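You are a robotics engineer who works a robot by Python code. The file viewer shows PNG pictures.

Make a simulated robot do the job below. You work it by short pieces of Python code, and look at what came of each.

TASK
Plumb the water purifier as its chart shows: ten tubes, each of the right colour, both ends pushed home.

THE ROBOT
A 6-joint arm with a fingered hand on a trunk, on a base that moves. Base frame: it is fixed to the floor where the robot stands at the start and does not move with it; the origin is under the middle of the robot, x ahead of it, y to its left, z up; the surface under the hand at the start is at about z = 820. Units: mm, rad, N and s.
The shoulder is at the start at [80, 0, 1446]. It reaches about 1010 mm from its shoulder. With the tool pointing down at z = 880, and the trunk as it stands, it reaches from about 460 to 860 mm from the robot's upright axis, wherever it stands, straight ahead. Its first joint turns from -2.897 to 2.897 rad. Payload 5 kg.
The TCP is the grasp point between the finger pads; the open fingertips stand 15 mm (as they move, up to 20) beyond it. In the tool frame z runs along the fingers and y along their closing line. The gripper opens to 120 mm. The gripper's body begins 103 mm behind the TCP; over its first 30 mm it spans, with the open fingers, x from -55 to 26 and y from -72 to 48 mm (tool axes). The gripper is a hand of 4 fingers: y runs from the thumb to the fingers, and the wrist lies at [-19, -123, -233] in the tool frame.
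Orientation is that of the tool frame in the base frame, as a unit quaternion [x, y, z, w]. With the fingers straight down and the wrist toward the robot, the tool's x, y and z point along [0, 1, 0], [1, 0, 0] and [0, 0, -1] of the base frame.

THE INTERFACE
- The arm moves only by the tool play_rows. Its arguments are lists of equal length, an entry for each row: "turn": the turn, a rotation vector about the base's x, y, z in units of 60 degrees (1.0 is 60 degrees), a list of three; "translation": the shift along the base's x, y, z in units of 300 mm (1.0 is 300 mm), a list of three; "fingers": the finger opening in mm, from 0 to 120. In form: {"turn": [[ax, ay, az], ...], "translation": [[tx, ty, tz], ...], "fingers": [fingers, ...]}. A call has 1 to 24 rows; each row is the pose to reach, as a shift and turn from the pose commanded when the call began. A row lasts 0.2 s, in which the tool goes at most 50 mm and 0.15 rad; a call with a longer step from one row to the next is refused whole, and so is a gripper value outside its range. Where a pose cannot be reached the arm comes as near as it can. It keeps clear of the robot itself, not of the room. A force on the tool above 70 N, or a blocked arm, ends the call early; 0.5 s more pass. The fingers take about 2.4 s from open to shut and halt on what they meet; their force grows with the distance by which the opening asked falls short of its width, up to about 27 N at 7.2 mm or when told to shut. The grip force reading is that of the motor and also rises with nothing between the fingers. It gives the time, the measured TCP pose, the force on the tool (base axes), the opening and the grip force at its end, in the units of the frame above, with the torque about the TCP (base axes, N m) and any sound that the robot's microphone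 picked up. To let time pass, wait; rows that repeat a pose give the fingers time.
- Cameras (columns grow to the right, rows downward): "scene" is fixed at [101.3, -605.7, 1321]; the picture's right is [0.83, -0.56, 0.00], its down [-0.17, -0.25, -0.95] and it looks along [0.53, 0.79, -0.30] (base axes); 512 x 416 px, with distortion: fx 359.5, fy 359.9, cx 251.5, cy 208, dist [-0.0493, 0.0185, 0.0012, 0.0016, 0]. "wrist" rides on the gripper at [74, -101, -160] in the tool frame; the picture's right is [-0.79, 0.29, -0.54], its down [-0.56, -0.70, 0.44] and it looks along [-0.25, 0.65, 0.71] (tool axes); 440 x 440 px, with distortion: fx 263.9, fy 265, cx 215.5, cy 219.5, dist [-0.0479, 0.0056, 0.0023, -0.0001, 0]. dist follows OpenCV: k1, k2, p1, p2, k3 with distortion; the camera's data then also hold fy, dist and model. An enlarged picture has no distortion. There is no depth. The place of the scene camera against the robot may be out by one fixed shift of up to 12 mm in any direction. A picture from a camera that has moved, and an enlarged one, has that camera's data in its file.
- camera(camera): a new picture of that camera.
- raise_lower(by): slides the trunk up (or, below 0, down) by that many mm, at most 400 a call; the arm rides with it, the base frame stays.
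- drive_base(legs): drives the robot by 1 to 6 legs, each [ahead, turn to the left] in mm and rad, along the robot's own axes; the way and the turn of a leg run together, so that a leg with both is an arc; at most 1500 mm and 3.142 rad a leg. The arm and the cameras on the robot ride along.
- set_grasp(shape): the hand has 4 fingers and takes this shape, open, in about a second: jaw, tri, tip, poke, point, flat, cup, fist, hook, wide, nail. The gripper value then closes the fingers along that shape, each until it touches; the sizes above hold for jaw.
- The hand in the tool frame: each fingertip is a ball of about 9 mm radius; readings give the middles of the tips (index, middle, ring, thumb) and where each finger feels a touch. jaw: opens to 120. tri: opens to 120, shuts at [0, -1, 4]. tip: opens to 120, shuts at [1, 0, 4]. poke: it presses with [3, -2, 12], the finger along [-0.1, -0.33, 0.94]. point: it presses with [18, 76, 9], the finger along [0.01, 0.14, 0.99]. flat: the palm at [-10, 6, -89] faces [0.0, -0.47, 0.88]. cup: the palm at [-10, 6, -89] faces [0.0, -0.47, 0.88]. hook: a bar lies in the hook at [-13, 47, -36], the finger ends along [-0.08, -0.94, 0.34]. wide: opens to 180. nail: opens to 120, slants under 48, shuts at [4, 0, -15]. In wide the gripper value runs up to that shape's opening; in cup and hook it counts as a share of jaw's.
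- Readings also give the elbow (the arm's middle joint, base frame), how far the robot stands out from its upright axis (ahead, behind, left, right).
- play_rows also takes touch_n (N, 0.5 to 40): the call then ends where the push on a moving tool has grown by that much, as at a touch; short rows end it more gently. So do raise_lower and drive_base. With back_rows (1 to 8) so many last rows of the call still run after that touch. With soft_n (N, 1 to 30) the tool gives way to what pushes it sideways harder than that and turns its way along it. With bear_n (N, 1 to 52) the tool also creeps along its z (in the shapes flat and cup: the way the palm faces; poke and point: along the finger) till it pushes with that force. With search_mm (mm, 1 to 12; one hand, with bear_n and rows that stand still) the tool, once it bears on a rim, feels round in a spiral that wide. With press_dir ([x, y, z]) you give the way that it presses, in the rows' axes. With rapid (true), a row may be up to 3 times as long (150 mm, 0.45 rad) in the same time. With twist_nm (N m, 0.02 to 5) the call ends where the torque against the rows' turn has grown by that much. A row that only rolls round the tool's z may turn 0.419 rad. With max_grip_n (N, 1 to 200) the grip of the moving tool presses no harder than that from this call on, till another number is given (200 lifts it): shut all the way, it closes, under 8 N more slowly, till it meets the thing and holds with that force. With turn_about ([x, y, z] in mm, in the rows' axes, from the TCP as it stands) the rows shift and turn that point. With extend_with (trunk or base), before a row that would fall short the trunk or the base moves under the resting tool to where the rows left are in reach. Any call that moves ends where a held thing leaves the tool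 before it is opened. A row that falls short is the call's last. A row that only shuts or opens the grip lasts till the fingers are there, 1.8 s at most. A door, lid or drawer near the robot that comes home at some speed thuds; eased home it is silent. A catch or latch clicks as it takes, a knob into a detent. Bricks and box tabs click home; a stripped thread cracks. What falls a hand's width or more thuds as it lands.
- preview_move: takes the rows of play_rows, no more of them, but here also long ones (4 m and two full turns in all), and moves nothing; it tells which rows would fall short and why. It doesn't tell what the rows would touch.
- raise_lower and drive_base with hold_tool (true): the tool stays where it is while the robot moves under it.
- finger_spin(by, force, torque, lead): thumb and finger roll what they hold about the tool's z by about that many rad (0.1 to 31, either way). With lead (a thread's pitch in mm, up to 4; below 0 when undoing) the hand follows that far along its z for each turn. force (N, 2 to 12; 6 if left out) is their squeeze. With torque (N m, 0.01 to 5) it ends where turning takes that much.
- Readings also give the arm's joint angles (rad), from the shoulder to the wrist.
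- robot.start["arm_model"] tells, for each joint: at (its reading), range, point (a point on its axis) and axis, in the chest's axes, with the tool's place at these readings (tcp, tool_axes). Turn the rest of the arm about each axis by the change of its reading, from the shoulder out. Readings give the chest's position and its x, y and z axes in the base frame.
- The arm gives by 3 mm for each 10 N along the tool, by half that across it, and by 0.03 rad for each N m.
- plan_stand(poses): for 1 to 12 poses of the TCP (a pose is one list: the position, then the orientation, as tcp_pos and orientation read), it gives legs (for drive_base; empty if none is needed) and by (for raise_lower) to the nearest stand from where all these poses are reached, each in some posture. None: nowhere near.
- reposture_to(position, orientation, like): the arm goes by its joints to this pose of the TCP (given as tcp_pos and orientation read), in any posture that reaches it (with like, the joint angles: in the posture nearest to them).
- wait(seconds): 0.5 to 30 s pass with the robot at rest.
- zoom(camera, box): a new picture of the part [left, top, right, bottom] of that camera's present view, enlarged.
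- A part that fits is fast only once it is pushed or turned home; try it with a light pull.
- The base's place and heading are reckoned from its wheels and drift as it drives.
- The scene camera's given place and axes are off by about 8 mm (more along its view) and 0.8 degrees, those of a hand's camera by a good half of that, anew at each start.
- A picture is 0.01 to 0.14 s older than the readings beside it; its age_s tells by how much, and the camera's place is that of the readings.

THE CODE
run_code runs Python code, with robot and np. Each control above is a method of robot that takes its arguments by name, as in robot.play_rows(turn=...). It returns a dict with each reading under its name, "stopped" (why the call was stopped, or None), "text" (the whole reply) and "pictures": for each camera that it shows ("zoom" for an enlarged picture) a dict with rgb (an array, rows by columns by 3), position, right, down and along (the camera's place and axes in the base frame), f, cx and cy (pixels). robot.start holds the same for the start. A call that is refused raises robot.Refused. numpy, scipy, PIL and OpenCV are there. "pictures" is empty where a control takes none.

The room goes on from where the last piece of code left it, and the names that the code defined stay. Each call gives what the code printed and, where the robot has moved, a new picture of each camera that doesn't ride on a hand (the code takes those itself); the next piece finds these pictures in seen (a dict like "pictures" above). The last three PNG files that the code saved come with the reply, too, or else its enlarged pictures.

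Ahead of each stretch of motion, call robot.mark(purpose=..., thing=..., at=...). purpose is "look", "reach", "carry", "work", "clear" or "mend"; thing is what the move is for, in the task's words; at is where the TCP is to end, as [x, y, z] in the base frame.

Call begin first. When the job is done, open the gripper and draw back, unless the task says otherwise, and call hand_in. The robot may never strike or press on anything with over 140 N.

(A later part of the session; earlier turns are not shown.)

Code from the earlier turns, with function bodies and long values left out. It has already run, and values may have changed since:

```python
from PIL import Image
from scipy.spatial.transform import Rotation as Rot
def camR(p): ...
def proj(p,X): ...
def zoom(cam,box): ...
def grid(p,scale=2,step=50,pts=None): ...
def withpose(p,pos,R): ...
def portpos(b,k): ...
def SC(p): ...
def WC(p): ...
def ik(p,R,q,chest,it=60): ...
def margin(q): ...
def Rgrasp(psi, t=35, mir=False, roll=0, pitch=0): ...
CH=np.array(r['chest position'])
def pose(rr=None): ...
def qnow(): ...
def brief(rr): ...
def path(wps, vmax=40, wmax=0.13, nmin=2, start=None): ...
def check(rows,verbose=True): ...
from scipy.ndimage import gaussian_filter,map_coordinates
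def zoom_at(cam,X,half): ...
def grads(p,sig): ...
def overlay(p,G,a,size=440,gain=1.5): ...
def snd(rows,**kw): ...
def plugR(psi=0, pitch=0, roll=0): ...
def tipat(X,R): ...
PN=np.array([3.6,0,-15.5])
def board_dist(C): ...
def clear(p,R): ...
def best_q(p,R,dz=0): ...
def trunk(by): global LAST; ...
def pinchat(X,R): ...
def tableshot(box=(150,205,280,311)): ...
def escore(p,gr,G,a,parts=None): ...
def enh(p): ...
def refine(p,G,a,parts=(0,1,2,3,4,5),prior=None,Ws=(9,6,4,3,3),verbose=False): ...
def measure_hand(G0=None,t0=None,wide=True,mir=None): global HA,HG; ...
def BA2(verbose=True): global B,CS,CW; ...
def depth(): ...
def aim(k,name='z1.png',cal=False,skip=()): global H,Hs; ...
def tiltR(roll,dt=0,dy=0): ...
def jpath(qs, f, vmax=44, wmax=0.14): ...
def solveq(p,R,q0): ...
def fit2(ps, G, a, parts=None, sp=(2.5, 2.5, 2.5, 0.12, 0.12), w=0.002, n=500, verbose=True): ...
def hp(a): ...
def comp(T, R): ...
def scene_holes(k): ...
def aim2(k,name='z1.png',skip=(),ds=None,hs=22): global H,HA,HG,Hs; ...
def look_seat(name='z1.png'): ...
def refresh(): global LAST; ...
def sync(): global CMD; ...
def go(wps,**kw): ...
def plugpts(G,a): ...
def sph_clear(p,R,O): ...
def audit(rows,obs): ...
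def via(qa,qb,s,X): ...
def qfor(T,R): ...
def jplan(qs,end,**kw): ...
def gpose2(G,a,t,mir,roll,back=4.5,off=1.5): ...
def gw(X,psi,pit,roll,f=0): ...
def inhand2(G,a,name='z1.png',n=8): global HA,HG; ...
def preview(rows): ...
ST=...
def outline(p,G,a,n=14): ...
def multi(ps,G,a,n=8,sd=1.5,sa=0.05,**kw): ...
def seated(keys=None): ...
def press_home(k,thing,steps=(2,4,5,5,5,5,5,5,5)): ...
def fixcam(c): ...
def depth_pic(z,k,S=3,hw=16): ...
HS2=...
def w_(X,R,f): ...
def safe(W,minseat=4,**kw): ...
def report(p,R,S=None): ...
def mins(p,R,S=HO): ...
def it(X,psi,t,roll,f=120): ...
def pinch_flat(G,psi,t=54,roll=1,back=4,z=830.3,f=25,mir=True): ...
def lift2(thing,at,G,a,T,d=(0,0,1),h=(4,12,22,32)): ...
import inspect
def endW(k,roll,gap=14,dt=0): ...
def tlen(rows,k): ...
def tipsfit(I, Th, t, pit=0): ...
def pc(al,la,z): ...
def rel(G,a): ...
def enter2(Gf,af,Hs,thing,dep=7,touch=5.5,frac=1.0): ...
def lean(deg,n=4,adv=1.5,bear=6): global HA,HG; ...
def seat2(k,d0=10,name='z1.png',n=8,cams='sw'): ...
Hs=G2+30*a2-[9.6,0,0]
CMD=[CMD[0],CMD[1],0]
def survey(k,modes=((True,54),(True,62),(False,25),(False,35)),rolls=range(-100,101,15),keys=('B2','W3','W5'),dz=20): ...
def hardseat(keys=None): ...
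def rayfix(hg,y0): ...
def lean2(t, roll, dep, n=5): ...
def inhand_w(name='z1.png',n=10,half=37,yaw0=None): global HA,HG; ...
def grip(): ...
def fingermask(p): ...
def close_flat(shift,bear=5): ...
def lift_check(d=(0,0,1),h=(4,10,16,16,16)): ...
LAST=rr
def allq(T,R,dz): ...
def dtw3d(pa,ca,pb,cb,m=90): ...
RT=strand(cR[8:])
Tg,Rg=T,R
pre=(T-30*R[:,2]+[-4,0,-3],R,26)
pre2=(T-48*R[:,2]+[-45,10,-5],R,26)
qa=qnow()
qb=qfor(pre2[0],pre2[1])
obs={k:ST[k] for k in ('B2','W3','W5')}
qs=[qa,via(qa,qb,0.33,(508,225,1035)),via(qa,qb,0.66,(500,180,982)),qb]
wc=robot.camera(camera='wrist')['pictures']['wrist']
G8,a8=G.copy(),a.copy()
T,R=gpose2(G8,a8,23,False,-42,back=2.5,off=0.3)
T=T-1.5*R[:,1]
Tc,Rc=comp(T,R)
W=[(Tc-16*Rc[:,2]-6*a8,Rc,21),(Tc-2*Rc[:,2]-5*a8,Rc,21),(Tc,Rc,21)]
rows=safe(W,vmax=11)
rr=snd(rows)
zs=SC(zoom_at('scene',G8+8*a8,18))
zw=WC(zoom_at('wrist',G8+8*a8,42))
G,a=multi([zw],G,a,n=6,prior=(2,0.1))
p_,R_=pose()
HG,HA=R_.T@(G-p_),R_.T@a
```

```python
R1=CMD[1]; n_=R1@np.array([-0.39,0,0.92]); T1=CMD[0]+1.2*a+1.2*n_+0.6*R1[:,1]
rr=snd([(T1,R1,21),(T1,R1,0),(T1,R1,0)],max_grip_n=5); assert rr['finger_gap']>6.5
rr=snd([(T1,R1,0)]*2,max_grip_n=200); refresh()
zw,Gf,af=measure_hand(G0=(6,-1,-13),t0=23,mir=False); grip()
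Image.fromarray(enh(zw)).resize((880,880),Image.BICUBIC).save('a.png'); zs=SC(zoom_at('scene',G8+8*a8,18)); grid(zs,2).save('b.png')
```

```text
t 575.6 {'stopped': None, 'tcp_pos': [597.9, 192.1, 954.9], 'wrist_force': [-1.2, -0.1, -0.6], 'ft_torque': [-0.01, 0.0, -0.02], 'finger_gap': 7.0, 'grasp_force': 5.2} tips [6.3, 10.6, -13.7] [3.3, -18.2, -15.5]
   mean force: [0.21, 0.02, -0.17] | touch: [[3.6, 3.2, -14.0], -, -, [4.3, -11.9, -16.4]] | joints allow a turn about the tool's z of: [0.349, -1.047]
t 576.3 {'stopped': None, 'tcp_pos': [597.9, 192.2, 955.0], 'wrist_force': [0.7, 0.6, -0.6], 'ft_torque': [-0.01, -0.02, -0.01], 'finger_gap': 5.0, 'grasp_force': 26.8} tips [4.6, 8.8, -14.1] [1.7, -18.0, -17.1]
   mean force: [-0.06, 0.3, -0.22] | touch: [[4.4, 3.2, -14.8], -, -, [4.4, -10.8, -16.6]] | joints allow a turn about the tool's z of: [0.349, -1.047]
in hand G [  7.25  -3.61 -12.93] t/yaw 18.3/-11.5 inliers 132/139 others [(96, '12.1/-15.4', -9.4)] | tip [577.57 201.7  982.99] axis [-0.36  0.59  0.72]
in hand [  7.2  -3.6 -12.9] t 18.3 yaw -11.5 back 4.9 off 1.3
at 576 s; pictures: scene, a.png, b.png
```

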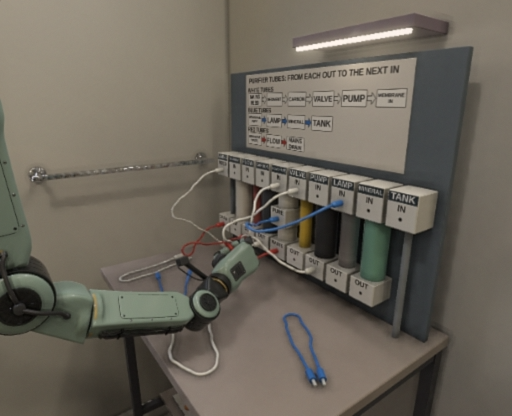

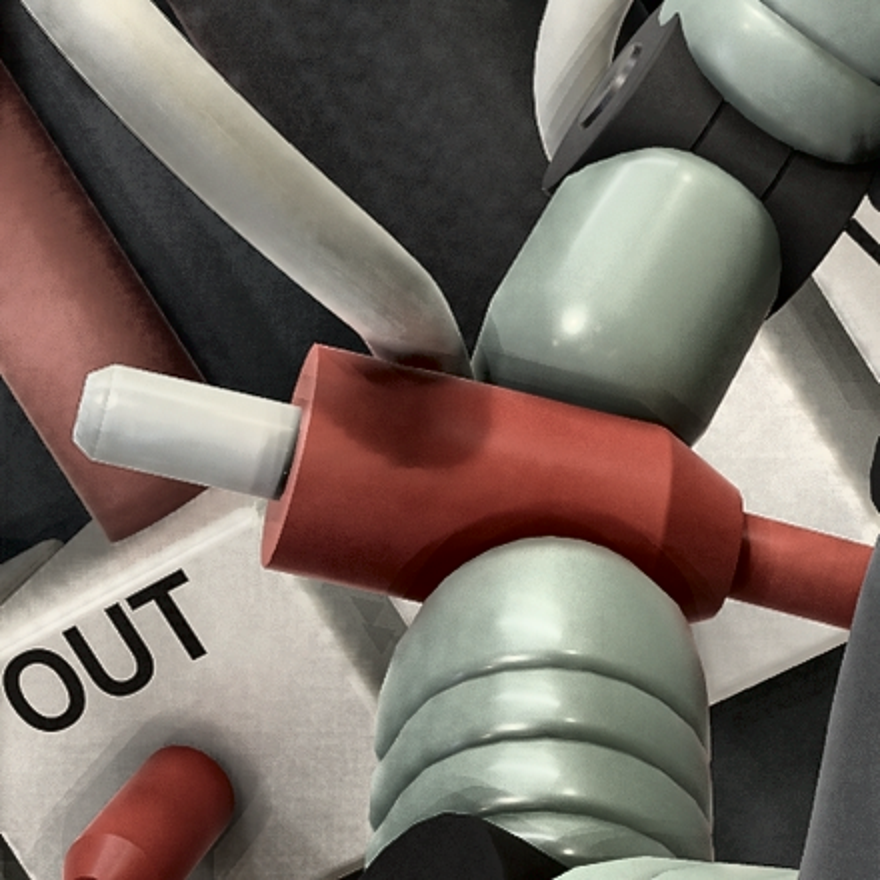

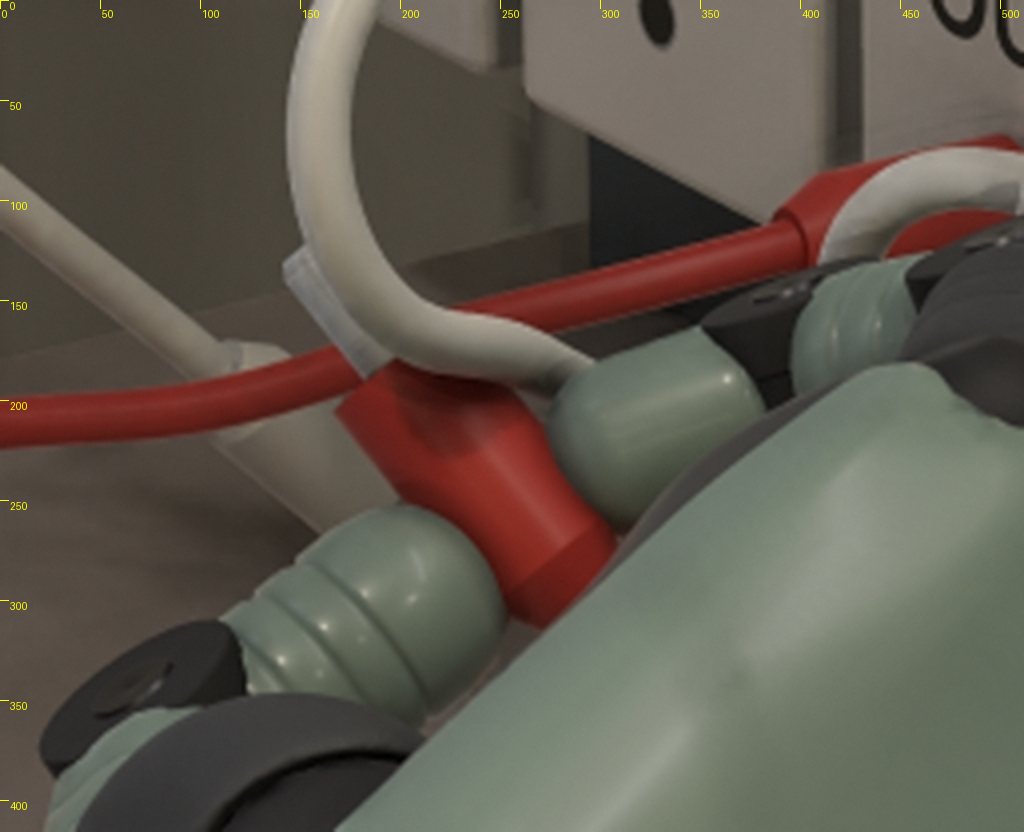

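```python
H=portpos(B,'U2')
for roll in (15,30,40,50,60):
    Ri=tiltR(roll); T1=tipat(H+[14.5,0,0],Ri); T0=tipat(H-[40,0,0],Ri); print(roll,np.round(clear(T1,Ri),1),sph_clear(T1,Ri,hardseat()),[(dz,best_q(T1,Ri,dz),(best_q(T0,Ri,dz) or [0,0])[1]) for dz in (20,70)])
p_,R_=pose(); G=p_+R_@HG; a=R_@HA; print(hp(a))
print([(r,round(np.degrees(Rot.from_matrix(plugR(*hp(a),r)@R_.T).magnitude()))) for r in range(-90,91,15)])
```

```text
15 [279.6   1.6 156.9] (np.float64(73.47944232786799), 3) [(20, ([-0.62, 1.08, 0.7, -0.46, -1.9, 2.39], 0.11), -0.08), (70, ([-0.62, 1.07, 0.57, -0.44, -1.77, 2.46], 0.23), 0.02)]
30 [268.9   1.7 218.9] (np.float64(68.93063520807442), 3) [(20, ([-0.54, 0.95, 1.0, -0.23, -1.93, 2.37], 0.08), -0.07), (70, ([-0.54, 0.91, 0.93, -0.22, -1.82, 2.4], 0.19), 0.04)]
40 [262.1   1.7 255. ] (np.float64(60.54749109445194), 4) [(20, ([-0.49, 0.89, 1.13, -0.06, -1.91, 2.39], 0.1), -0.03), (70, ([-0.49, 0.84, 1.07, -0.06, -1.8, 2.4], 0.2), 0.08)]
50 [255.7   1.7 260.6] (np.float64(51.58322307993073), 4) [(20, ([-0.43, 0.83, 1.23, 0.11, -1.87, 2.41], 0.14), 0.02), (70, ([-0.43, 0.78, 1.17, 0.1, -1.76, 2.4], 0.25), 0.13)]
60 [244.9   1.7 266.8] (np.float64(47.15884585180014), 4) [(20, ([-0.38, 0.77, 1.29, 0.28, -1.81, 2.42], 0.2), 0.1), (70, ([-0.38, 0.73, 1.23, 0.27, -1.7, 2.39], 0.31), 0.21)]
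(121.66361565619025, 46.39455070347838)
[(-90, 35), (-75, 20), (-60, 5), (-45, 10), (-30, 25), (-15, 40), (0, 55), (15, 70), (30, 85), (45, 100), (60, 115), (75, 130), (90, 145)]
at 576 s; pictures: none, as the robot has not moved
```

```python
p0,R0_=CMD[0].copy(),CMD[1].copy()
W1=[(p0+[-22,-6,-14],R0_,0),(p0+[-52,-4,-24],R0_,0),gw((520,215,945),108,36,-42),gw((535,290,965),75,15,-10)]
obs={k:ST[k] for k in ('B2','W3','W5')}; obs['seat']=hardseat()
rows=safe(W1,vmax=30,wmax=0.13); audit(rows,obs)
for i,(p,R1,f) in enumerate(rows): print(i,(p+R1@PN).round(0),[(k,*np.round(sph_clear(p,R1,o)).astype(int).tolist()) for k,o in obs.items()][:3])
print([[(k,*np.round(sph_clear(W1[-1][0]+[0,0,dz],W1[-1][1],o)).astype(int).tolist()) for k,o in obs.items()] for dz in (45,90)])
W2=[gw((600,325,1085),45,4,12),gw((660,336,1105),14,0,30)]+endW('U2',35)
rows2=path(W2,vmax=32,wmax=0.13,start=[W1[-1][0]+[0,0,90],W1[-1][1],0]); q=qnow()
for p,R1,f in rows: q,ok=ik(p,R1,q,CH+[0,0,20])
for p,R1,f in rows2: q,ok=ik(p,R1,q,CH+[0,0,110]); print((p+R1@PN).round(0),q.round(2),ok,round(margin(q),2),np.round(clear(p,R1)))
```

```text
rows 12 ik True joint margin 0.53 max dq 1.96 q [-0.71 -0.07  1.92 -0.56 -1.08  1.46] clear table/board/wall [ 15. 122. 295.]
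seated plugs 91.2 board 122.0
audit (mm,row,part) {'B2': (8, 0, 4), 'W3': (-2, 0, 0), 'W5': (-5, 0, 2), 'seat': (102, 0, 11)} forearm low 858
0 [584. 176. 955.] [('B2', 8, 4), ('W3', -2, 0), ('W5', -5, 2)]
1 [565. 174. 945.] [('B2', 22, 4), ('W3', 10, 0), ('W5', 8, 2)]
2 [540. 176. 937.] [('B2', 40, 4), ('W3', 17, 2), ('W5', 32, 2)]
3 [529. 189. 940.] [('B2', 47, 4), ('W3', 14, 3), ('W5', 38, 3)]
4 [523. 208. 944.] [('B2', 60, 4), ('W3', 1, 3), ('W5', 40, 3)]
5 [523. 222. 947.] [('B2', 67, 27), ('W3', 2, 3), ('W5', 42, 3)]
6 [524. 235. 951.] [('B2', 75, 27), ('W3', 11, 26), ('W5', 46, 3)]
7 [525. 248. 954.] [('B2', 82, 12), ('W3', 17, 26), ('W5', 53, 3)]
8 [527. 261. 958.] [('B2', 89, 12), ('W3', 26, 26), ('W5', 60, 3)]
9 [531. 273. 962.] [('B2', 97, 12), ('W3', 30, 12), ('W5', 68, 3)]
10 [534. 281. 964.] [('B2', 102, 3), ('W3', 31, 12), ('W5', 73, 3)]
11 [536. 284. 965.] [('B2', 104, 3), ('W3', 32, 12), ('W5', 76, 3)]
[[('B2', 109, 3), ('W3', 42, 21), ('W5', 85, 11), ('seat', 148, 3)], [('B2', 122, 11), ('W3', 57, 11), ('W5', 101, 3), ('seat', 144, 3)]]
[ 541.  288. 1058.] [-0.72 -0.03  1.92 -0.56 -1.15  1.47] True 0.65 [226. 159. 287.]
[ 551.  295. 1064.] [-0.73  0.04  1.89 -0.55 -1.28  1.5 ] True 0.68 [231. 149. 272.]
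[ 564.  303. 1070.] [-0.73  0.14  1.84 -0.54 -1.43  1.55] True 0.58 [238. 138. 255.]
[ 577.  310. 1076.] [-0.72  0.23  1.77 -0.52 -1.56  1.59] True 0.45 [244. 128. 242.]
[ 590.  316. 1082.] [-0.71  0.33  1.69 -0.49 -1.67  1.64] True 0.34 [250. 118. 232.]
[ 602.  321. 1087.] [-0.69  0.41  1.6  -0.46 -1.75  1.71] True 0.26 [255. 109. 228.]
[ 614.  324. 1092.] [-0.67  0.47  1.54 -0.42 -1.8   1.81] True 0.21 [258. 104. 233.]
[ 625.  327. 1096.] [-0.65  0.52  1.47 -0.37 -1.83  1.91] True 0.17 [261.  99. 233.]
[ 637.  330. 1100.] [-0.62  0.58  1.41 -0.31 -1.86  2.02] True 0.15 [263.  94. 232.]
[ 649.  331. 1103.] [-0.6   0.63  1.33 -0.25 -1.88  2.13] True 0.13 [264.  88. 234.]
[ 662.  332. 1106.] [-0.58  0.67  1.27 -0.2  -1.88  2.24] True 0.13 [265.  76. 237.]
[ 676.  333. 1109.] [-0.56  0.71  1.21 -0.17 -1.86  2.36] True 0.15 [266.  57. 238.]
[ 690.  333. 1109.] [-0.55  0.74  1.15 -0.15 -1.83  2.43] True 0.18 [265.  41. 240.]
[ 701.  333. 1109.] [-0.54  0.77  1.09 -0.14 -1.8   2.42] True 0.21 [265.  30. 240.]
at 576 s; pictures: none, as the robot has not moved
```

```python
wa=(p0+[-52,-4,-24],R0_,0); wb=gw((540,295,965),72,0,5)
qa=qnow(); q1=solveq(wa[0],wa[1],qa); qb=qfor(wb[0],wb[1]); print(qa,q1,qb)
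qs=[qa,solveq(*( (p0+[-22,-6,-14],R0_)),qa),q1,via(q1,qb,0.35,(515,215,935)),via(q1,qb,0.7,(520,262,945)),qb]
W1=jpath(qs,0); W1[-1]=wb
rows=safe(W1,vmax=30,wmax=0.13); audit(rows,obs)
for i,(p,R1,f) in enumerate(rows): print(i,(p+R1@PN).round(0),np.round(hp(R1@HA)),[(k,*np.round(sph_clear(p,R1,o)).astype(int).tolist()) for k,o in obs.items()][:3])
print([[(k,*np.round(sph_clear(W1[-1][0]+[0,0,dz],W1[-1][1],o)).astype(int).tolist()) for k,o in obs.items()] for dz in (45,90)]); preview(rows)
```

```text
[-0.04 -0.05  1.3   2.26 -0.71 -1.15] [-0.05 -0.15  1.32  2.34 -0.75 -1.25] [-0.69  0.14  1.86 -0.43 -1.54  1.23]
rows 25 ik True joint margin 0.44 max dq 0.15 q [-0.69  0.14  1.86 -0.43 -1.54  1.23] clear table/board/wall [ 15. 122. 257.]
seated plugs 91.5 board 122.4
audit (mm,row,part) {'B2': (-4, 13, 15), 'W3': (-17, 12, 4), 'W5': (-5, 0, 2), 'seat': (103, 0, 11)} forearm low 858
0 [583. 177. 955.] [122.  46.] [('B2', 7, 4), ('W3', -3, 0), ('W5', -5, 2)]
1 [563. 175. 944.] [121.  47.] [('B2', 23, 4), ('W3', 11, 2), ('W5', 9, 2)]
2 [541. 178. 943.] [123.  46.] [('B2', 36, 4), ('W3', 11, 2), ('W5', 29, 2)]
3 [541. 190. 965.] [132.  44.] [('B2', 22, 4), ('W3', -9, 2), ('W5', 22, 11)]
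4 [539. 201. 977.] [139.  42.] [('B2', 21, 27), ('W3', -4, 9), ('W5', 13, 11)]
5 [535. 209. 982.] [144.  40.] [('B2', 21, 27), ('W3', -13, 3), ('W5', 13, 21)]
6 [531. 213. 981.] [147.  40.] [('B2', 23, 27), ('W3', -6, 21), ('W5', 13, 21)]
7 [527. 213. 974.] [148.  40.] [('B2', 27, 27), ('W3', -9, 26), ('W5', 10, 12)]
8 [523. 210. 964.] [147.  41.] [('B2', 28, 29), ('W3', -9, 25), ('W5', 7, 12)]
9 [521. 206. 952.] [144.  42.] [('B2', 29, 15), ('W3', -3, 26), ('W5', 9, 12)]
10 [518. 202. 939.] [140.  43.] [('B2', 25, 15), ('W3', -7, 4), ('W5', 8, 27)]
11 [517. 203. 933.] [135.  42.] [('B2', 15, 15), ('W3', -12, 4), ('W5', 3, 4)]
12 [517. 210. 934.] [131.  40.] [('B2', 0, 15), ('W3', -17, 4), ('W5', 0, 27)]
13 [518. 221. 941.] [127.  35.] [('B2', -4, 15), ('W3', -16, 27), ('W5', -2, 27)]
14 [520. 235. 951.] [123.  30.] [('B2', 16, 15), ('W3', -14, 12), ('W5', -3, 12)]
15 [523. 249. 959.] [118.  24.] [('B2', 43, 15), ('W3', -10, 28), ('W5', 7, 12)]
16 [526. 257. 959.] [113.  20.] [('B2', 50, 28), ('W3', -10, 28), ('W5', 14, 12)]
17 [530. 262. 955.] [107.  15.] [('B2', 54, 12), ('W3', -9, 28), ('W5', 16, 12)]
18 [534. 267. 953.] [101.  11.] [('B2', 56, 12), ('W3', -6, 28), ('W5', 20, 12)]
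19 [538. 271. 953.] [95.  7.] [('B2', 60, 12), ('W3', -1, 28), ('W5', 27, 12)]
20 [540. 276. 954.] [89.  4.] [('B2', 65, 12), ('W3', 7, 12), ('W5', 36, 12)]
21 [542. 280. 957.] [83.  1.] [('B2', 74, 12), ('W3', 8, 12), ('W5', 48, 12)]
22 [543. 285. 961.] [77.  0.] [('B2', 85, 12), ('W3', 16, 12), ('W5', 61, 12)]
23 [542. 288. 964.] [74. -0.] [('B2', 95, 12), ('W3', 24, 12), ('W5', 71, 21)]
24 [541. 289. 966.] [72.  0.] [('B2', 100, 12), ('W3', 28, 12), ('W5', 75, 21)]
[[('B2', 106, 3), ('W3', 47, 21), ('W5', 88, 11), ('seat', 137, 3)], [('B2', 124, 3), ('W3', 63, 11), ('W5', 95, 3), ('seat', 136, 3)]]
preview: every row is in reach
fingertips at the last pose, as now bent (base frame): [[549.0, 286.0, 963.0], [527.0, 262.0, 1011.0], [514.0, 243.0, 1014.0], [524.0, 296.0, 968.0]]
at 576 s; pictures: scene
```

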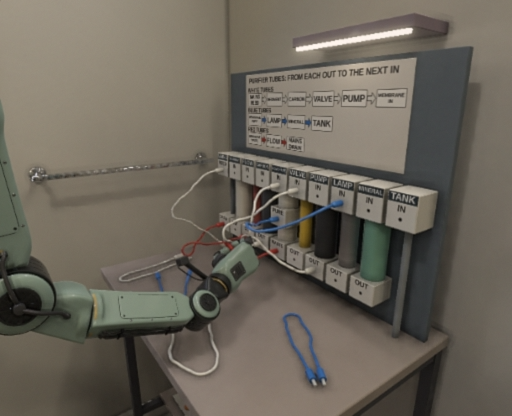

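```python
def jinfo(rows,dz=None):
    q=qnow(); ch=np.array(LAST['chest position']); Q=[]
    for p,R,f in rows: q,ok=ik(p,R,q,ch); Q.append(q)
    Q=np.array(Q); return np.abs(np.diff(np.vstack([qnow(),Q]),axis=0)).max(),np.abs(Q[:,4]).min()
for m1,m2 in [((122,30,-45),(112,8,-22)),((124,25,-40),(110,3,-15)),((126,32,-38),(116,10,-15)),((120,20,-45),(105,0,-25))]:
    W1=[(p0+[-22,-6,-14],R0_,0),(p0+[-55,-2,-25],R0_,0),gw((505,212,930),*m1),gw((508,262,938),*m2),gw((540,305,960),75,0,4)]
    rows=path(W1,vmax=30,wmax=0.11); print(m1,m2,len(rows),np.round(jinfo(rows),2)); audit(rows[2:],obs)
```

```text
(122, 30, -45) (112, 8, -22) 20 [0.36 0.49]
audit (mm,row,part) {'B2': (43, 0, 4), 'W3': (11, 8, 12), 'W5': (34, 0, 2), 'seat': (137, 17, 3)} forearm low 855
(124, 25, -40) (110, 3, -15) 20 [0.33 0.6 ]
audit (mm,row,part) {'B2': (43, 0, 4), 'W3': (8, 8, 12), 'W5': (35, 0, 2), 'seat': (137, 17, 3)} forearm low 856
(126, 32, -38) (116, 10, -15) 20 [0.25 0.72]
audit (mm,row,part) {'B2': (43, 0, 4), 'W3': (0, 8, 12), 'W5': (35, 0, 2), 'seat': (137, 17, 3)} forearm low 856
(120, 20, -45) (105, 0, -25) 20 [0.61 0.31]
audit (mm,row,part) {'B2': (43, 0, 4), 'W3': (12, 3, 3), 'W5': (35, 0, 2), 'seat': (137, 17, 3)} forearm low 856
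at 576 s; pictures: none, as the robot has not moved
```

```python
W1=[(p0+[-22,-6,-14],R0_,0),(p0+[-55,-2,-25],R0_,0),gw((503,212,930),125,29,-39),gw((505,262,938),113,7,-15),gw((540,305,960),75,0,4)]
robot.mark(purpose='carry',thing='second red tube: plug to FLOW IN',at=[708,333,1095])
safe(W1,vmax=30,wmax=0.12); rr=go(W1,vmax=30,wmax=0.12,quiet=True); brief(rr)
zw,Gf,af=measure_hand(); grip(); overlay(zw,Gf,af).save('z1.png')
Image.fromarray(tableshot((130,150,330,312))).save('b.png')
```

```text
rows 19 ik True joint margin 0.52 max dq 0.31 q [-0.7   0.14  1.84 -0.42 -1.49  1.2 ] clear table/board/wall [ 13. 122. 250.]
seated plugs 91.6 board 122.4
settled by [ 0.09  1.1  -0.58]
t 580.6 {'stopped': None, 'tcp_pos': [540.1, 300.7, 944.4], 'wrist_force': [0.5, -0.8, -0.8], 'ft_torque': [0.0, -0.03, 0.04], 'finger_gap': 4.9, 'grasp_force': 27.1} tips [4.6, 8.8, -14.1] [2.0, -17.6, -17.2]
   touch: [[4.5, 3.4, -14.6], -, -, [2.8, -11.5, -17.3]] | joints allow a turn about the tool's z of: [0.873, -3.142]
in hand G [  6.84  -3.56 -12.18] t/yaw 18.2/-13.2 inliers 109/135 others [(103, '27.6/-8.1', -11.4), (101, '31.6/-6.1', -11.6)] | tip [545.93 334.71 957.91] axis [0.23 0.97 0.01]
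in hand [  6.8  -3.6 -12.2] t 18.2 yaw -13.2 back 4.8 off 2.1
at 585 s; pictures: scene, z1.png, b.png
```

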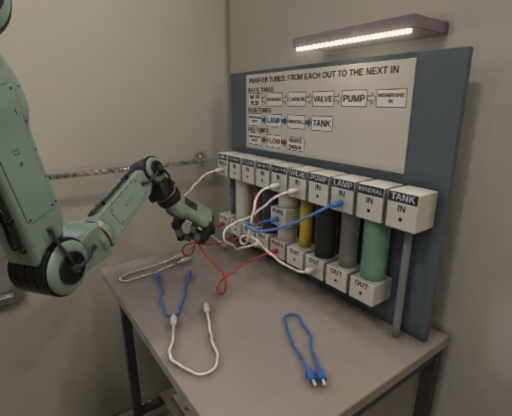

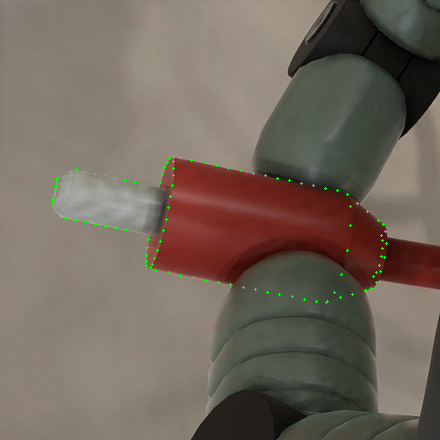

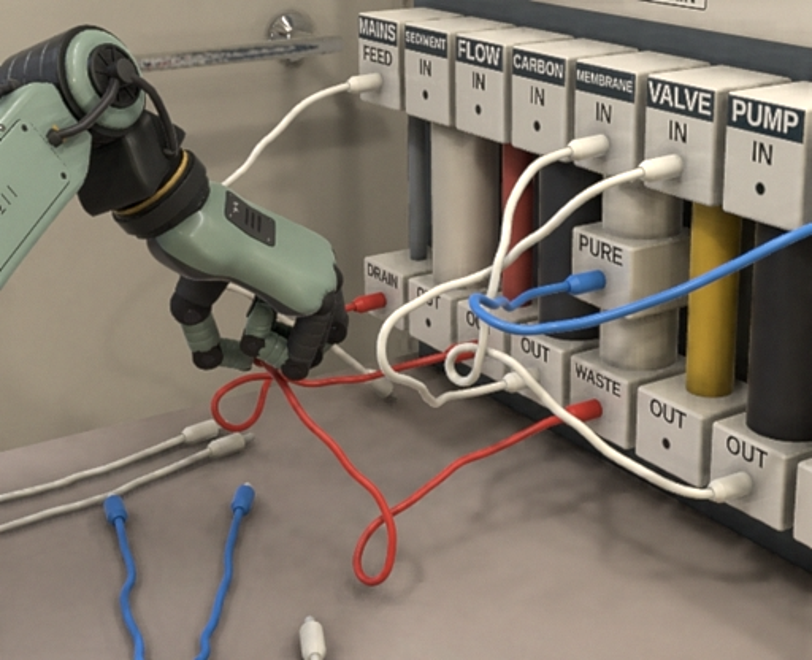

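```python
trunk(88)
ROLL=22; ADIR=np.array([1.,0,0])
W2=[gw((600,328,1078),48,4,10),gw((660,336,1103),16,0,20)]+endW('U2',ROLL)
rows=safe(W2,vmax=32,wmax=0.13); audit(rows,obs); rr=go(W2,vmax=32,wmax=0.13,quiet=True); brief(rr); sync()
Gf,af=aim('U2'); grip(); Image.fromarray(tableshot((130,130,330,292))).save('b.png')
```

```text
t 589.2 {'stopped': None, 'tcp_pos': [539.8, 300.1, 1032.0], 'wrist_force': [0.4, -0.3, -0.9], 'ft_torque': [0.02, -0.04, -0.01], 'finger_gap': 5.0, 'grasp_force': 26.8} tips [4.6, 8.8, -14.1] [2.4, -17.7, -16.6]
   touch: [[3.7, 4.5, -15.8], -, -, [3.3, -11.5, -15.4]]
rows 14 ik True joint margin 0.12 max dq 0.12 q [-0.6   0.9   0.83 -0.33 -1.81  2.47] clear table/board/wall [227.  29. 184.]
seated plugs 77.7 board 28.7
audit (mm,row,part) {'B2': (125, 5, 3), 'W3': (69, 0, 11), 'W5': (77, 13, 3), 'seat': (81, 13, 3)} forearm low 1121
settled by [ 2.21  0.91 -0.51]
t 593.6 {'stopped': None, 'tcp_pos': [700.9, 337.2, 1095.5], 'wrist_force': [0.9, -0.8, -0.4], 'ft_torque': [-0.01, -0.03, 0.02], 'finger_gap': 4.3, 'grasp_force': 26.8} tips [6.1, 8.7, -13.9] [3.1, -17.7, -16.9]
   touch: [[5.8, 4.3, -13.8], -, -, [3.7, -10.7, -16.2]] | joints allow a turn about the tool's z of: [0.524, -4.887]
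in hand G [  8.01  -3.23 -11.85] t/yaw 10.8/-8.9 inliers 145/155 others [(128, '14.6/-6.5', -11.4), (122, '25.3/0.2', -11.9)] | tip [ 737.13  331.76 1111.45] axis [ 0.99 -0.11  0.09]
TIP-HOLE [-12.77  -4.15   1.88] axis [ 0.99 -0.11  0.09] target seen False
in hand [  8.   -3.2 -11.9] t 10.8 yaw -8.9 back 5.5 off 2.8
at 599 s; pictures: scene, z1.png, b.png
```

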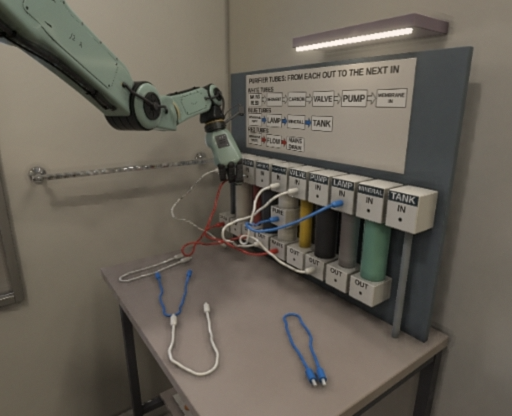

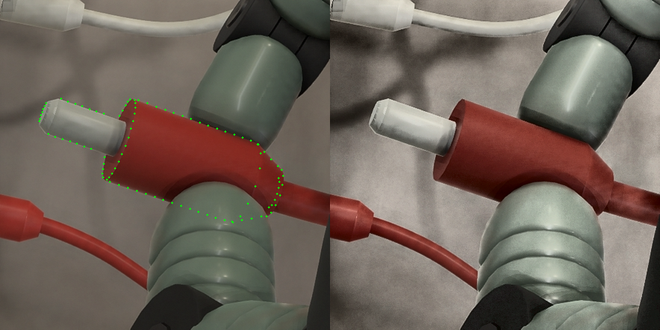

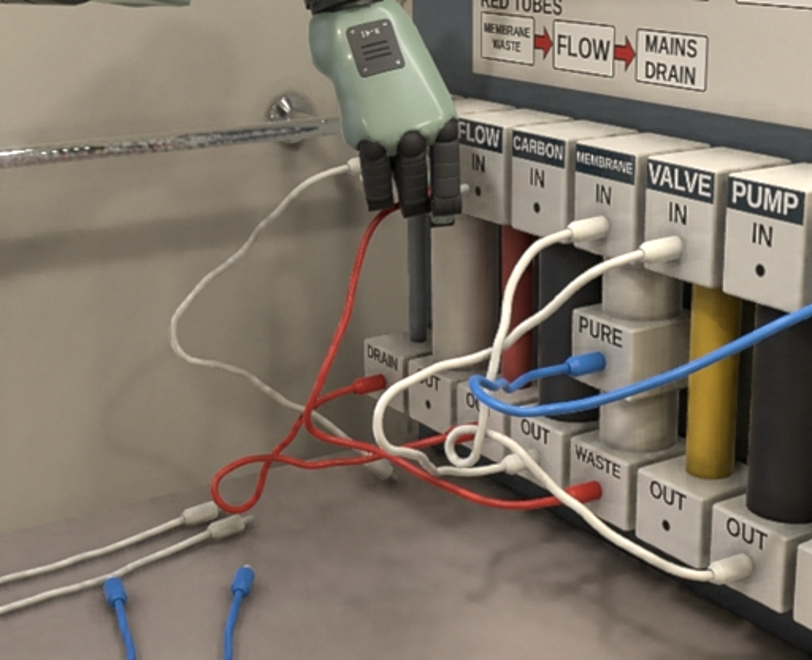

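```python
def options(k,Gf,af,deps=(7,14.5),fracs=(1,0.6,0.3)):
    dz=LAST['chest position'][2]-CH[2]
    for frac in fracs:
        for dep in deps:
            Q=Rot.from_rotvec(np.cross(af,[1,0,0])*frac).as_matrix(); R1=Q@pose()[1]; T=tipat(portpos(B,k)+[dep,0,0],R1); C=T+HS2[:,:3]@R1.T; b=board_dist(C)-HS2[:,3]
            print(frac,dep,np.round(clear(T,R1),1),[(int(i),round(float(b[i]),1)) for i in np.argsort(b)[:3]],'seat %.0f(%d)'%sph_clear(T,R1,hardseat()),best_q(T,R1,dz))
options('U2',Gf,af)
```

```text
1 7 [277.2  11.2 189. ] [(5, 11.2), (6, 14.6), (7, 15.2)] seat 70(3) ([-0.57, 1.03, 0.58, -0.3, -1.73, 2.34], 0.28)
1 14.5 [277.2   3.7 189. ] [(5, 3.7), (6, 7.1), (1, 8.0)] seat 68(3) ([-0.57, 1.08, 0.48, -0.29, -1.67, 2.35], 0.33)
0.6 7 [275.6  10.1 185.3] [(5, 10.1), (1, 15.0), (6, 15.2)] seat 72(3) ([-0.58, 1.01, 0.62, -0.31, -1.73, 2.4], 0.28)
0.6 14.5 [275.6   2.8 185.3] [(5, 2.8), (1, 7.5), (6, 7.7)] seat 71(3) ([-0.57, 1.05, 0.53, -0.31, -1.68, 2.41], 0.33)
0.3 7 [274.4   9.2 182.4] [(5, 9.2), (1, 14.6), (6, 15.6)] seat 74(3) ([-0.59, 0.99, 0.64, -0.32, -1.72, 2.44], 0.28)
0.3 14.5 [274.4   1.8 182.4] [(5, 1.8), (1, 7.1), (6, 8.1)] seat 73(3) ([-0.58, 1.03, 0.55, -0.32, -1.68, 2.45], 0.33)
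at 599 s; pictures: none, as the robot has not moved
```

```python
Gf,af=aim2('U2'); grip()
```

```text
scene holes [('U3', 0.99, [-0.1, 0.1, -0.1])]
    [5, 140] tip-hole [-13.05  -5.74   4.17] axis deg [-8.97  9.37]
    [5, 139] tip-hole [-13.05  -5.73   4.22] axis deg [-8.97  9.37]
    [8, 127] tip-hole [-13.4   -6.09   1.9 ] axis deg [-9.17  8.21]
    [8, 127] tip-hole [-13.4   -6.09   1.9 ] axis deg [-9.17  8.18]
in hand [  8.29  -3.08 -12.  ] t 5.9 yaw -7.8
in hand [  8.3  -3.1 -12. ] t 5.9 yaw -7.8 back 5.4 off 3.0
at 606 s; pictures: z1.png
```

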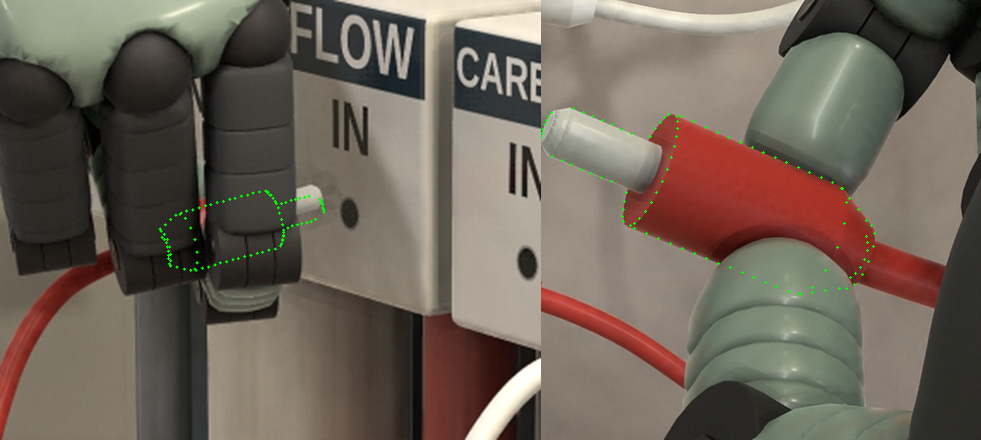

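```python
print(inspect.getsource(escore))
def box_at(cam_pic,X,half,corrf):
    u,v=proj(corrf(cam_pic),X); Hh,Ww=cam_pic['rgb'].shape[:2]; hv=half*Hh/Ww; u=np.clip(u,half,Ww-half); v=np.clip(v,hv,Hh-hv); return [round(u-half),round(v-hv),round(u+half),round(v+hv)]
def aim3(k,ds,name='z1.png',x=None):
    # hand camera gives the plug across its sight line, the scene camera its tip along it
    global H,Hs,HG,HA
    H=portpos(B,k); p_,R_=pose(); G=p_+R_@HG; a=R_@HA
    bw=box_at(robot.camera(camera='wrist')['pictures']['wrist'],G+10*a,46,WC); bs=box_at(SCN,H-[14,0,0],18,SC)
    c=SC(zoom('scene',bs)); zs=withpose(c,np.array(c['position'])+ds,camR(c)); zw=WC(zoom('wrist',bw))
    cam=np.array(zw['position']); best=None
    for dt in (0,-4,-8):
        a1=R_@Rot.from_rotvec([0,-np.radians(dt),0]).as_matrix()@HA; G2,a2,ng,n=refine(zw,G,a1)
        if best is None or ng>best[2]: best=(G2,a2,ng)
    G2,a2,ng=best; gr=grads(zs,1.5); T0=G2+30*a2; C0=G2-14*a2; res=[]
    for s in np.arange(-8,8.1,0.5):
        u=(T0-cam)/np.linalg.norm(T0-cam); T1=T0+s*u
        U,N,I,X=outline(zs,T1-30*a2,a2,n=30); m=((I==2)&((X-T1)@a2>-7))|(I==4); U,N=U[m],N[m]
        g=np.linalg.norm([map_coordinates(gr[0][...,c_],[U[:,1],U[:,0]],order=1)*N[:,0]+map_coordinates(gr[1][...,c_],[U[:,1],U[:,0]],order=1)*N[:,1] for c_ in range(3)],axis=0); res.append((np.tanh(g/0.05).mean()-0.001*s*s,s,T1))
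    res.sort(key=lambda r:-r[0]); sc_,s,T1=res[0]; G3=T1-30*a2; Hs=H.copy(); HG=R_.T@(G3-p_); HA=R_.T@a2
    print('wrist inliers',ng,'scene score %.2f shift %.1f'%(sc_,s),[(round(r[0],2),r[1]) for r in res[1:5]],'TIP-HOLE',T1-H,'axis',np.degrees(a2[1:]))
    Image.fromarray(np.hstack([np.array(overlay(zs,G3,a2)),np.array(overlay(zw,G2,a2))])).save(name); return G3,a2,sc_
SCN=robot.camera(camera='scene')['pictures']['scene']; ds=scene_holes('U2'); refresh()
Gf,af,sc_=aim3('U2',ds); grip()
if sc_>0.5:
    Hs=H-[0,0,0.6]; rr=enter2(Gf,af,Hs,'second red tube: plug into FLOW IN',dep=7,touch=5,frac=0.65); look_seat('z2.png')
```

```text
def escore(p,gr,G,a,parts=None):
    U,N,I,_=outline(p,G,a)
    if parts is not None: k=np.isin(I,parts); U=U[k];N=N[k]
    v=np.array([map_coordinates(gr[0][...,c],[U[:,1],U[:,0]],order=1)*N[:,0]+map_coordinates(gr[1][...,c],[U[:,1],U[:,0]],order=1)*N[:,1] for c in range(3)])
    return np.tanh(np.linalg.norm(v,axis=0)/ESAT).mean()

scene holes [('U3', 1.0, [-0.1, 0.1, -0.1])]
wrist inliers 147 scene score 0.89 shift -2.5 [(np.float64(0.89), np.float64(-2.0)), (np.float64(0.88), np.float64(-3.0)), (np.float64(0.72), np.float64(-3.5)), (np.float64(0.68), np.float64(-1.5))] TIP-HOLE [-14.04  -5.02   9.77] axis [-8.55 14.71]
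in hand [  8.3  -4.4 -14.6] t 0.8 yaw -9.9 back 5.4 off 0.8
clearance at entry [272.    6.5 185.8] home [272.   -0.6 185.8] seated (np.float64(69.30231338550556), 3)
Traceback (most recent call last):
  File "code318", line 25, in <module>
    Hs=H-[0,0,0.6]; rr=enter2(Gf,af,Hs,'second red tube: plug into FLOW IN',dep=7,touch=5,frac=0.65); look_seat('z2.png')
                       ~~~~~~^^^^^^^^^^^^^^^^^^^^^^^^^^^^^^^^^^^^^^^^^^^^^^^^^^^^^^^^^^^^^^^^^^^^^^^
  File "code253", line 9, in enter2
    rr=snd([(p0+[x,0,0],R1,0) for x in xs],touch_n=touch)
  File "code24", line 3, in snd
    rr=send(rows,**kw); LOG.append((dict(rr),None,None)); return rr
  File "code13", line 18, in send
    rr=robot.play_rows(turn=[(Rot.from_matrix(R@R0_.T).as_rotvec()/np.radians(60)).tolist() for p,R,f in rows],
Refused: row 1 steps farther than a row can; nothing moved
at 614 s; pictures: scene, z1.png
```

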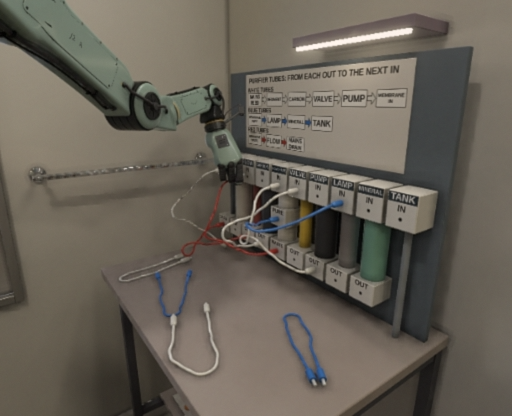

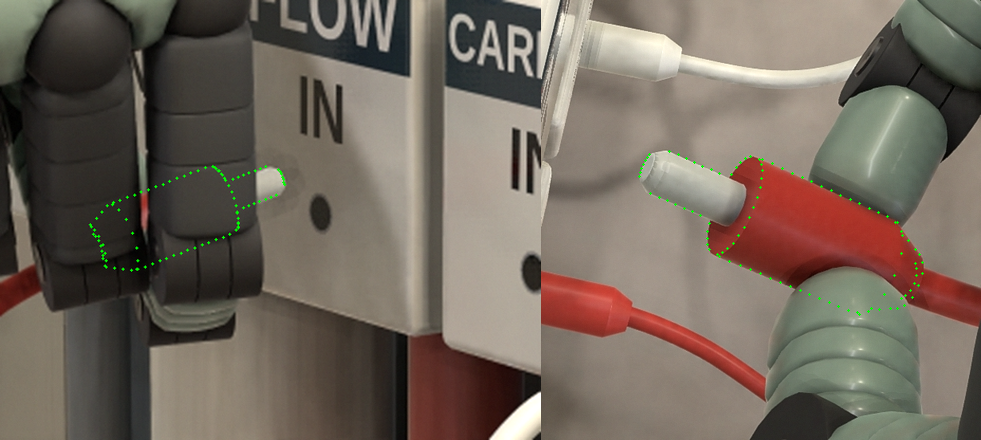

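```python
def enter2(Gf,af,Hs,thing,dep=7,touch=5.5,frac=1.0):
    p_,R_=pose(); tip=Gf+30*af; d=Hs-tip; rv=np.cross(af,[1,0,0]); rv=rv/max(np.linalg.norm(rv),1e-9)*np.arccos(af[0])*frac
    R1=Rot.from_rotvec(rv).as_matrix()@CMD[1]; hv=HG+30*HA; p0=CMD[0]+(CMD[1]-R1)@hv+d*[0,1,1]
    cl=clear(p0+[d[0]+dep,0,0],R1); print('clearance at entry',np.round(cl,1),'home',np.round(clear(p0+[d[0]+14.5,0,0],R1),1),'seated %.0f(%d)'%sph_clear(p0+[d[0]+14.5,0,0],R1,hardseat()))
    if cl[1]<-1.5: raise RuntimeError('hand would touch the board')
    robot.mark(purpose='work',thing=thing,at=(p0+[d[0]+14,0,0]).tolist())
    n=int(np.ceil(np.linalg.norm(rv)/0.1)); x0=max(d[0]-5,d[0]*0.4); rows=[]
    for u in np.linspace(0,1,n+1)[1:-1]:
        R=Rot.from_rotvec(rv*u).as_matrix()@CMD[1]; rows.append((CMD[0]+(CMD[1]-R)@hv+u*(d*[0,1,1]+[x0,0,0]),R,0))
    rr=snd(rows+[(p0+[x,0,0],R1,0) for x in np.linspace(x0,d[0]+dep,6)],touch_n=touch)
    refresh(); p_,R_=pose(); print('depth by hand %.1f'%depth(),'tip-hole',p_+R_@(HG+30*HA)-Hs); return rr
Gf,af,sc_=aim3('U2',ds); grip()
if sc_>0.5:
    Hs=H-[0,0,0.6]; rr=enter2(Gf,af,Hs,'second red tube: plug into FLOW IN',dep=7,touch=5,frac=0.65); look_seat('z2.png')
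```

```text
wrist inliers 147 scene score 0.96 shift -2.0 [(np.float64(0.96), np.float64(-2.5)), (np.float64(0.87), np.float64(-3.0)), (np.float64(0.79), np.float64(-1.5)), (np.float64(0.71), np.float64(-3.5))] TIP-HOLE [-14.1   -6.7   10.25] axis [-11.03  15.99]
in hand [  8.8  -4.1 -14.5] t -1.4 yaw -7.9 back 5.6 off 1.2
clearance at entry [272.2   6.  186.3] home [272.2  -1.  186.3] seated 69(3)
t 619.9 {'stopped': None, 'tcp_pos': [712.1, 338.1, 1092.7], 'wrist_force': [0.4, 0.4, -0.9], 'ft_torque': [-0.03, -0.01, -0.03], 'finger_gap': 4.4, 'grasp_force': 27.3} tips [6.1, 8.7, -13.9] [3.1, -17.7, -16.9]
   touch: [[4.0, 2.6, -13.9], -, -, [3.9, -10.7, -16.7]] | out of reach, approached as far as the arm can: row 7 (row 7: the arm is stretched; short by 4.0 mm and 0.0 rad) | joints allow a turn about the tool's z of: [0.0, 0.0]
depth by hand 0.0 tip-hole [ 0.   -1.49  0.71]
at 623 s; pictures: scene, z1.png, z2.png
```

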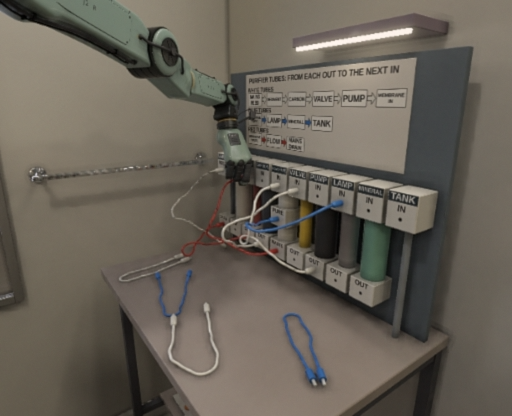

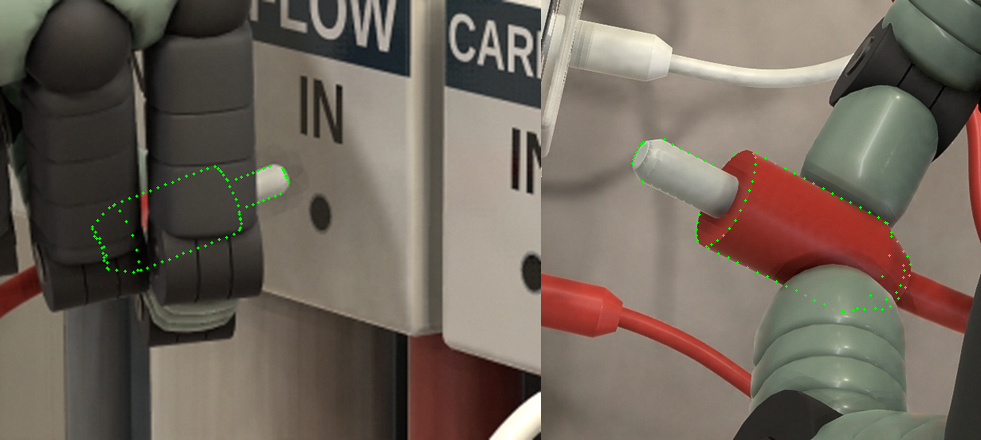

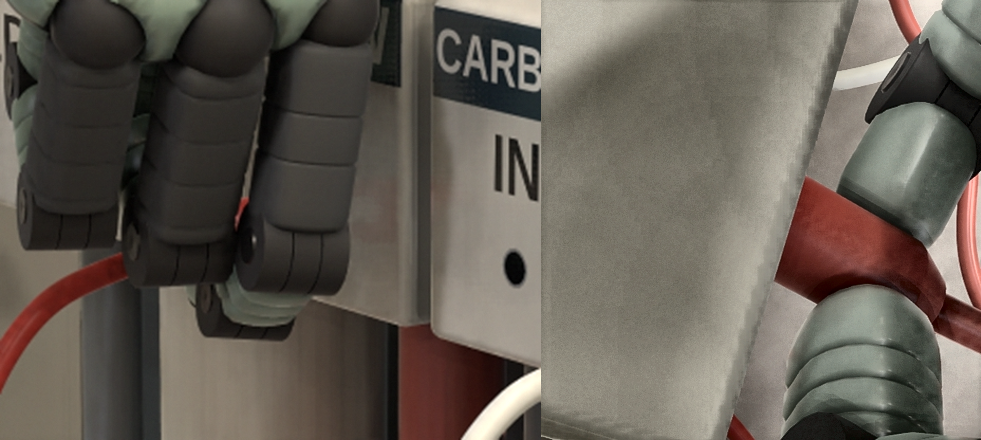

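```python
refresh(); p_,R_=pose(); HA=Rot.from_rotvec([0,np.radians(3),0]).as_matrix()@HA; hv=HG+30*HA; print(np.degrees(np.arcsin(HA[2])),p_+R_@hv-Hs)
CMDold=[CMD[0].copy(),CMD[1].copy()]; rows=[]
for r,x in ((6,-2.5),(12,-2.5),(13,0),(13,2.5),(13,5),(13,7)):
    R=Rot.from_euler('x',r,degrees=True).as_matrix()@R_; rows.append((Hs+[x,0,0]-R@hv,R,0))
check(rows); print('commanded was',CMD[0]-p_)
rr=snd(rows,touch_n=5); refresh(); p_,R_=pose(); print('depth by hand %.1f'%depth(),p_+R_@hv-Hs); look_seat()
```

```text
-4.3092314820270605 [-0.25 -1.97  2.29]
rows 6 ik True joint margin 0.24 max dq 0.33 q [-0.49  0.99  0.66 -0.06 -1.72  2.25] clear table/board/wall [262.   6. 212.]
commanded was [ 6.97  1.06 -0.82]
t 626.6 {'stopped': None, 'tcp_pos': [711.3, 342.0, 1092.2], 'wrist_force': [-0.2, 0.2, -0.9], 'ft_torque': [0.04, -0.02, 0.05], 'finger_gap': 4.4, 'grasp_force': 26.6} tips [6.1, 8.7, -13.9] [3.1, -17.7, -16.9]
   touch: [[4.3, 3.0, -13.2], -, -, [4.3, -10.7, -16.2]] | joints allow a turn about the tool's z of: [0.175, -3.665]
depth by hand 0.6 [ 0.61 -1.33  0.74]
at 629 s; pictures: scene, z1.png
```

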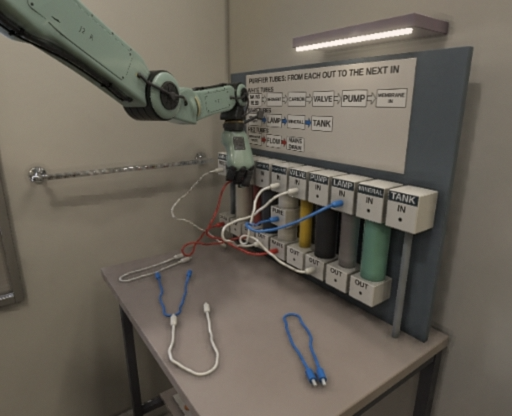

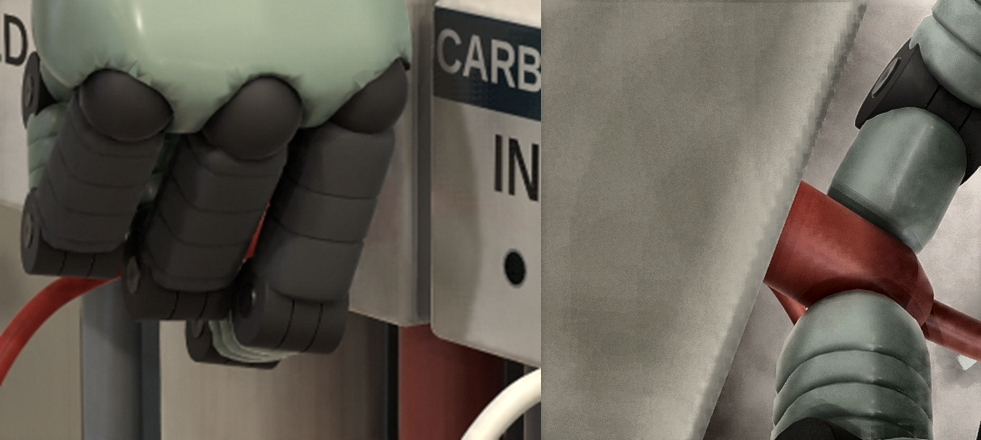

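```python
sync(); p_,R_=pose(); zw=WC(zoom('wrist',[168,215,260,307])); cam=np.array(zw['position'])
_fm1=fingermask
def blockmask(p):
    m=_fm1(p).copy(); Hh,Ww=m.shape; u,v=np.meshgrid(np.arange(Ww),np.arange(Hh)); d=np.stack([(u-p['cx'])/p['f'],(v-p['cy'])/p['f'],np.ones_like(u,float)],-1)@camR(p).T
    o=np.array(p['position']); x=o[0]+d[...,0]*(1186-o[2])/d[...,2]; return m|(x>749.5)
fingermask=blockmask; out=[]
for dt in (0,3,6):
    for dy in (-0.05,0.05):
        a1=R_@(Rot.from_rotvec([0,np.radians(dt),0]).as_matrix()@HA+[0,dy,0]); a1/=np.linalg.norm(a1); G2,a2,ng,n=refine(zw,p_+R_@HG,a1,parts=(0,1,5),prior=lambda G,a:(R_.T@(G-p_)-HG)/0.7); out.append((ng,n,G2,a2))
fingermask=_fm1; out.sort(key=lambda o:-o[0])
for ng,n,G2,a2 in out[:4]: h=R_.T@a2; print(ng,n,R_.T@(G2-p_),np.degrees([np.arcsin(h[2]),np.arcsin(h[1])]),'tip-hole',G2+30*a2-Hs)
overlay(zw,*out[0][2:],gain=1.8).resize((660,660)).save('z1.png')
```

```text
21 21 [  9.66  -3.88 -14.41] [-0.59 -1.17] tip-hole [ 1.25 -3.74 -2.93]
21 21 [  9.63  -3.75 -14.45] [-1.99 -1.61] tip-hole [ 1.15 -4.05 -2.22]
21 21 [  9.62  -3.91 -14.39] [-0.94 -1.76] tip-hole [ 1.26 -3.53 -2.61]
20 21 [  9.68  -3.79 -14.45] [-0.83 -0.66] tip-hole [ 1.2  -4.12 -2.98]
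at 632 s; pictures: z1.png
```

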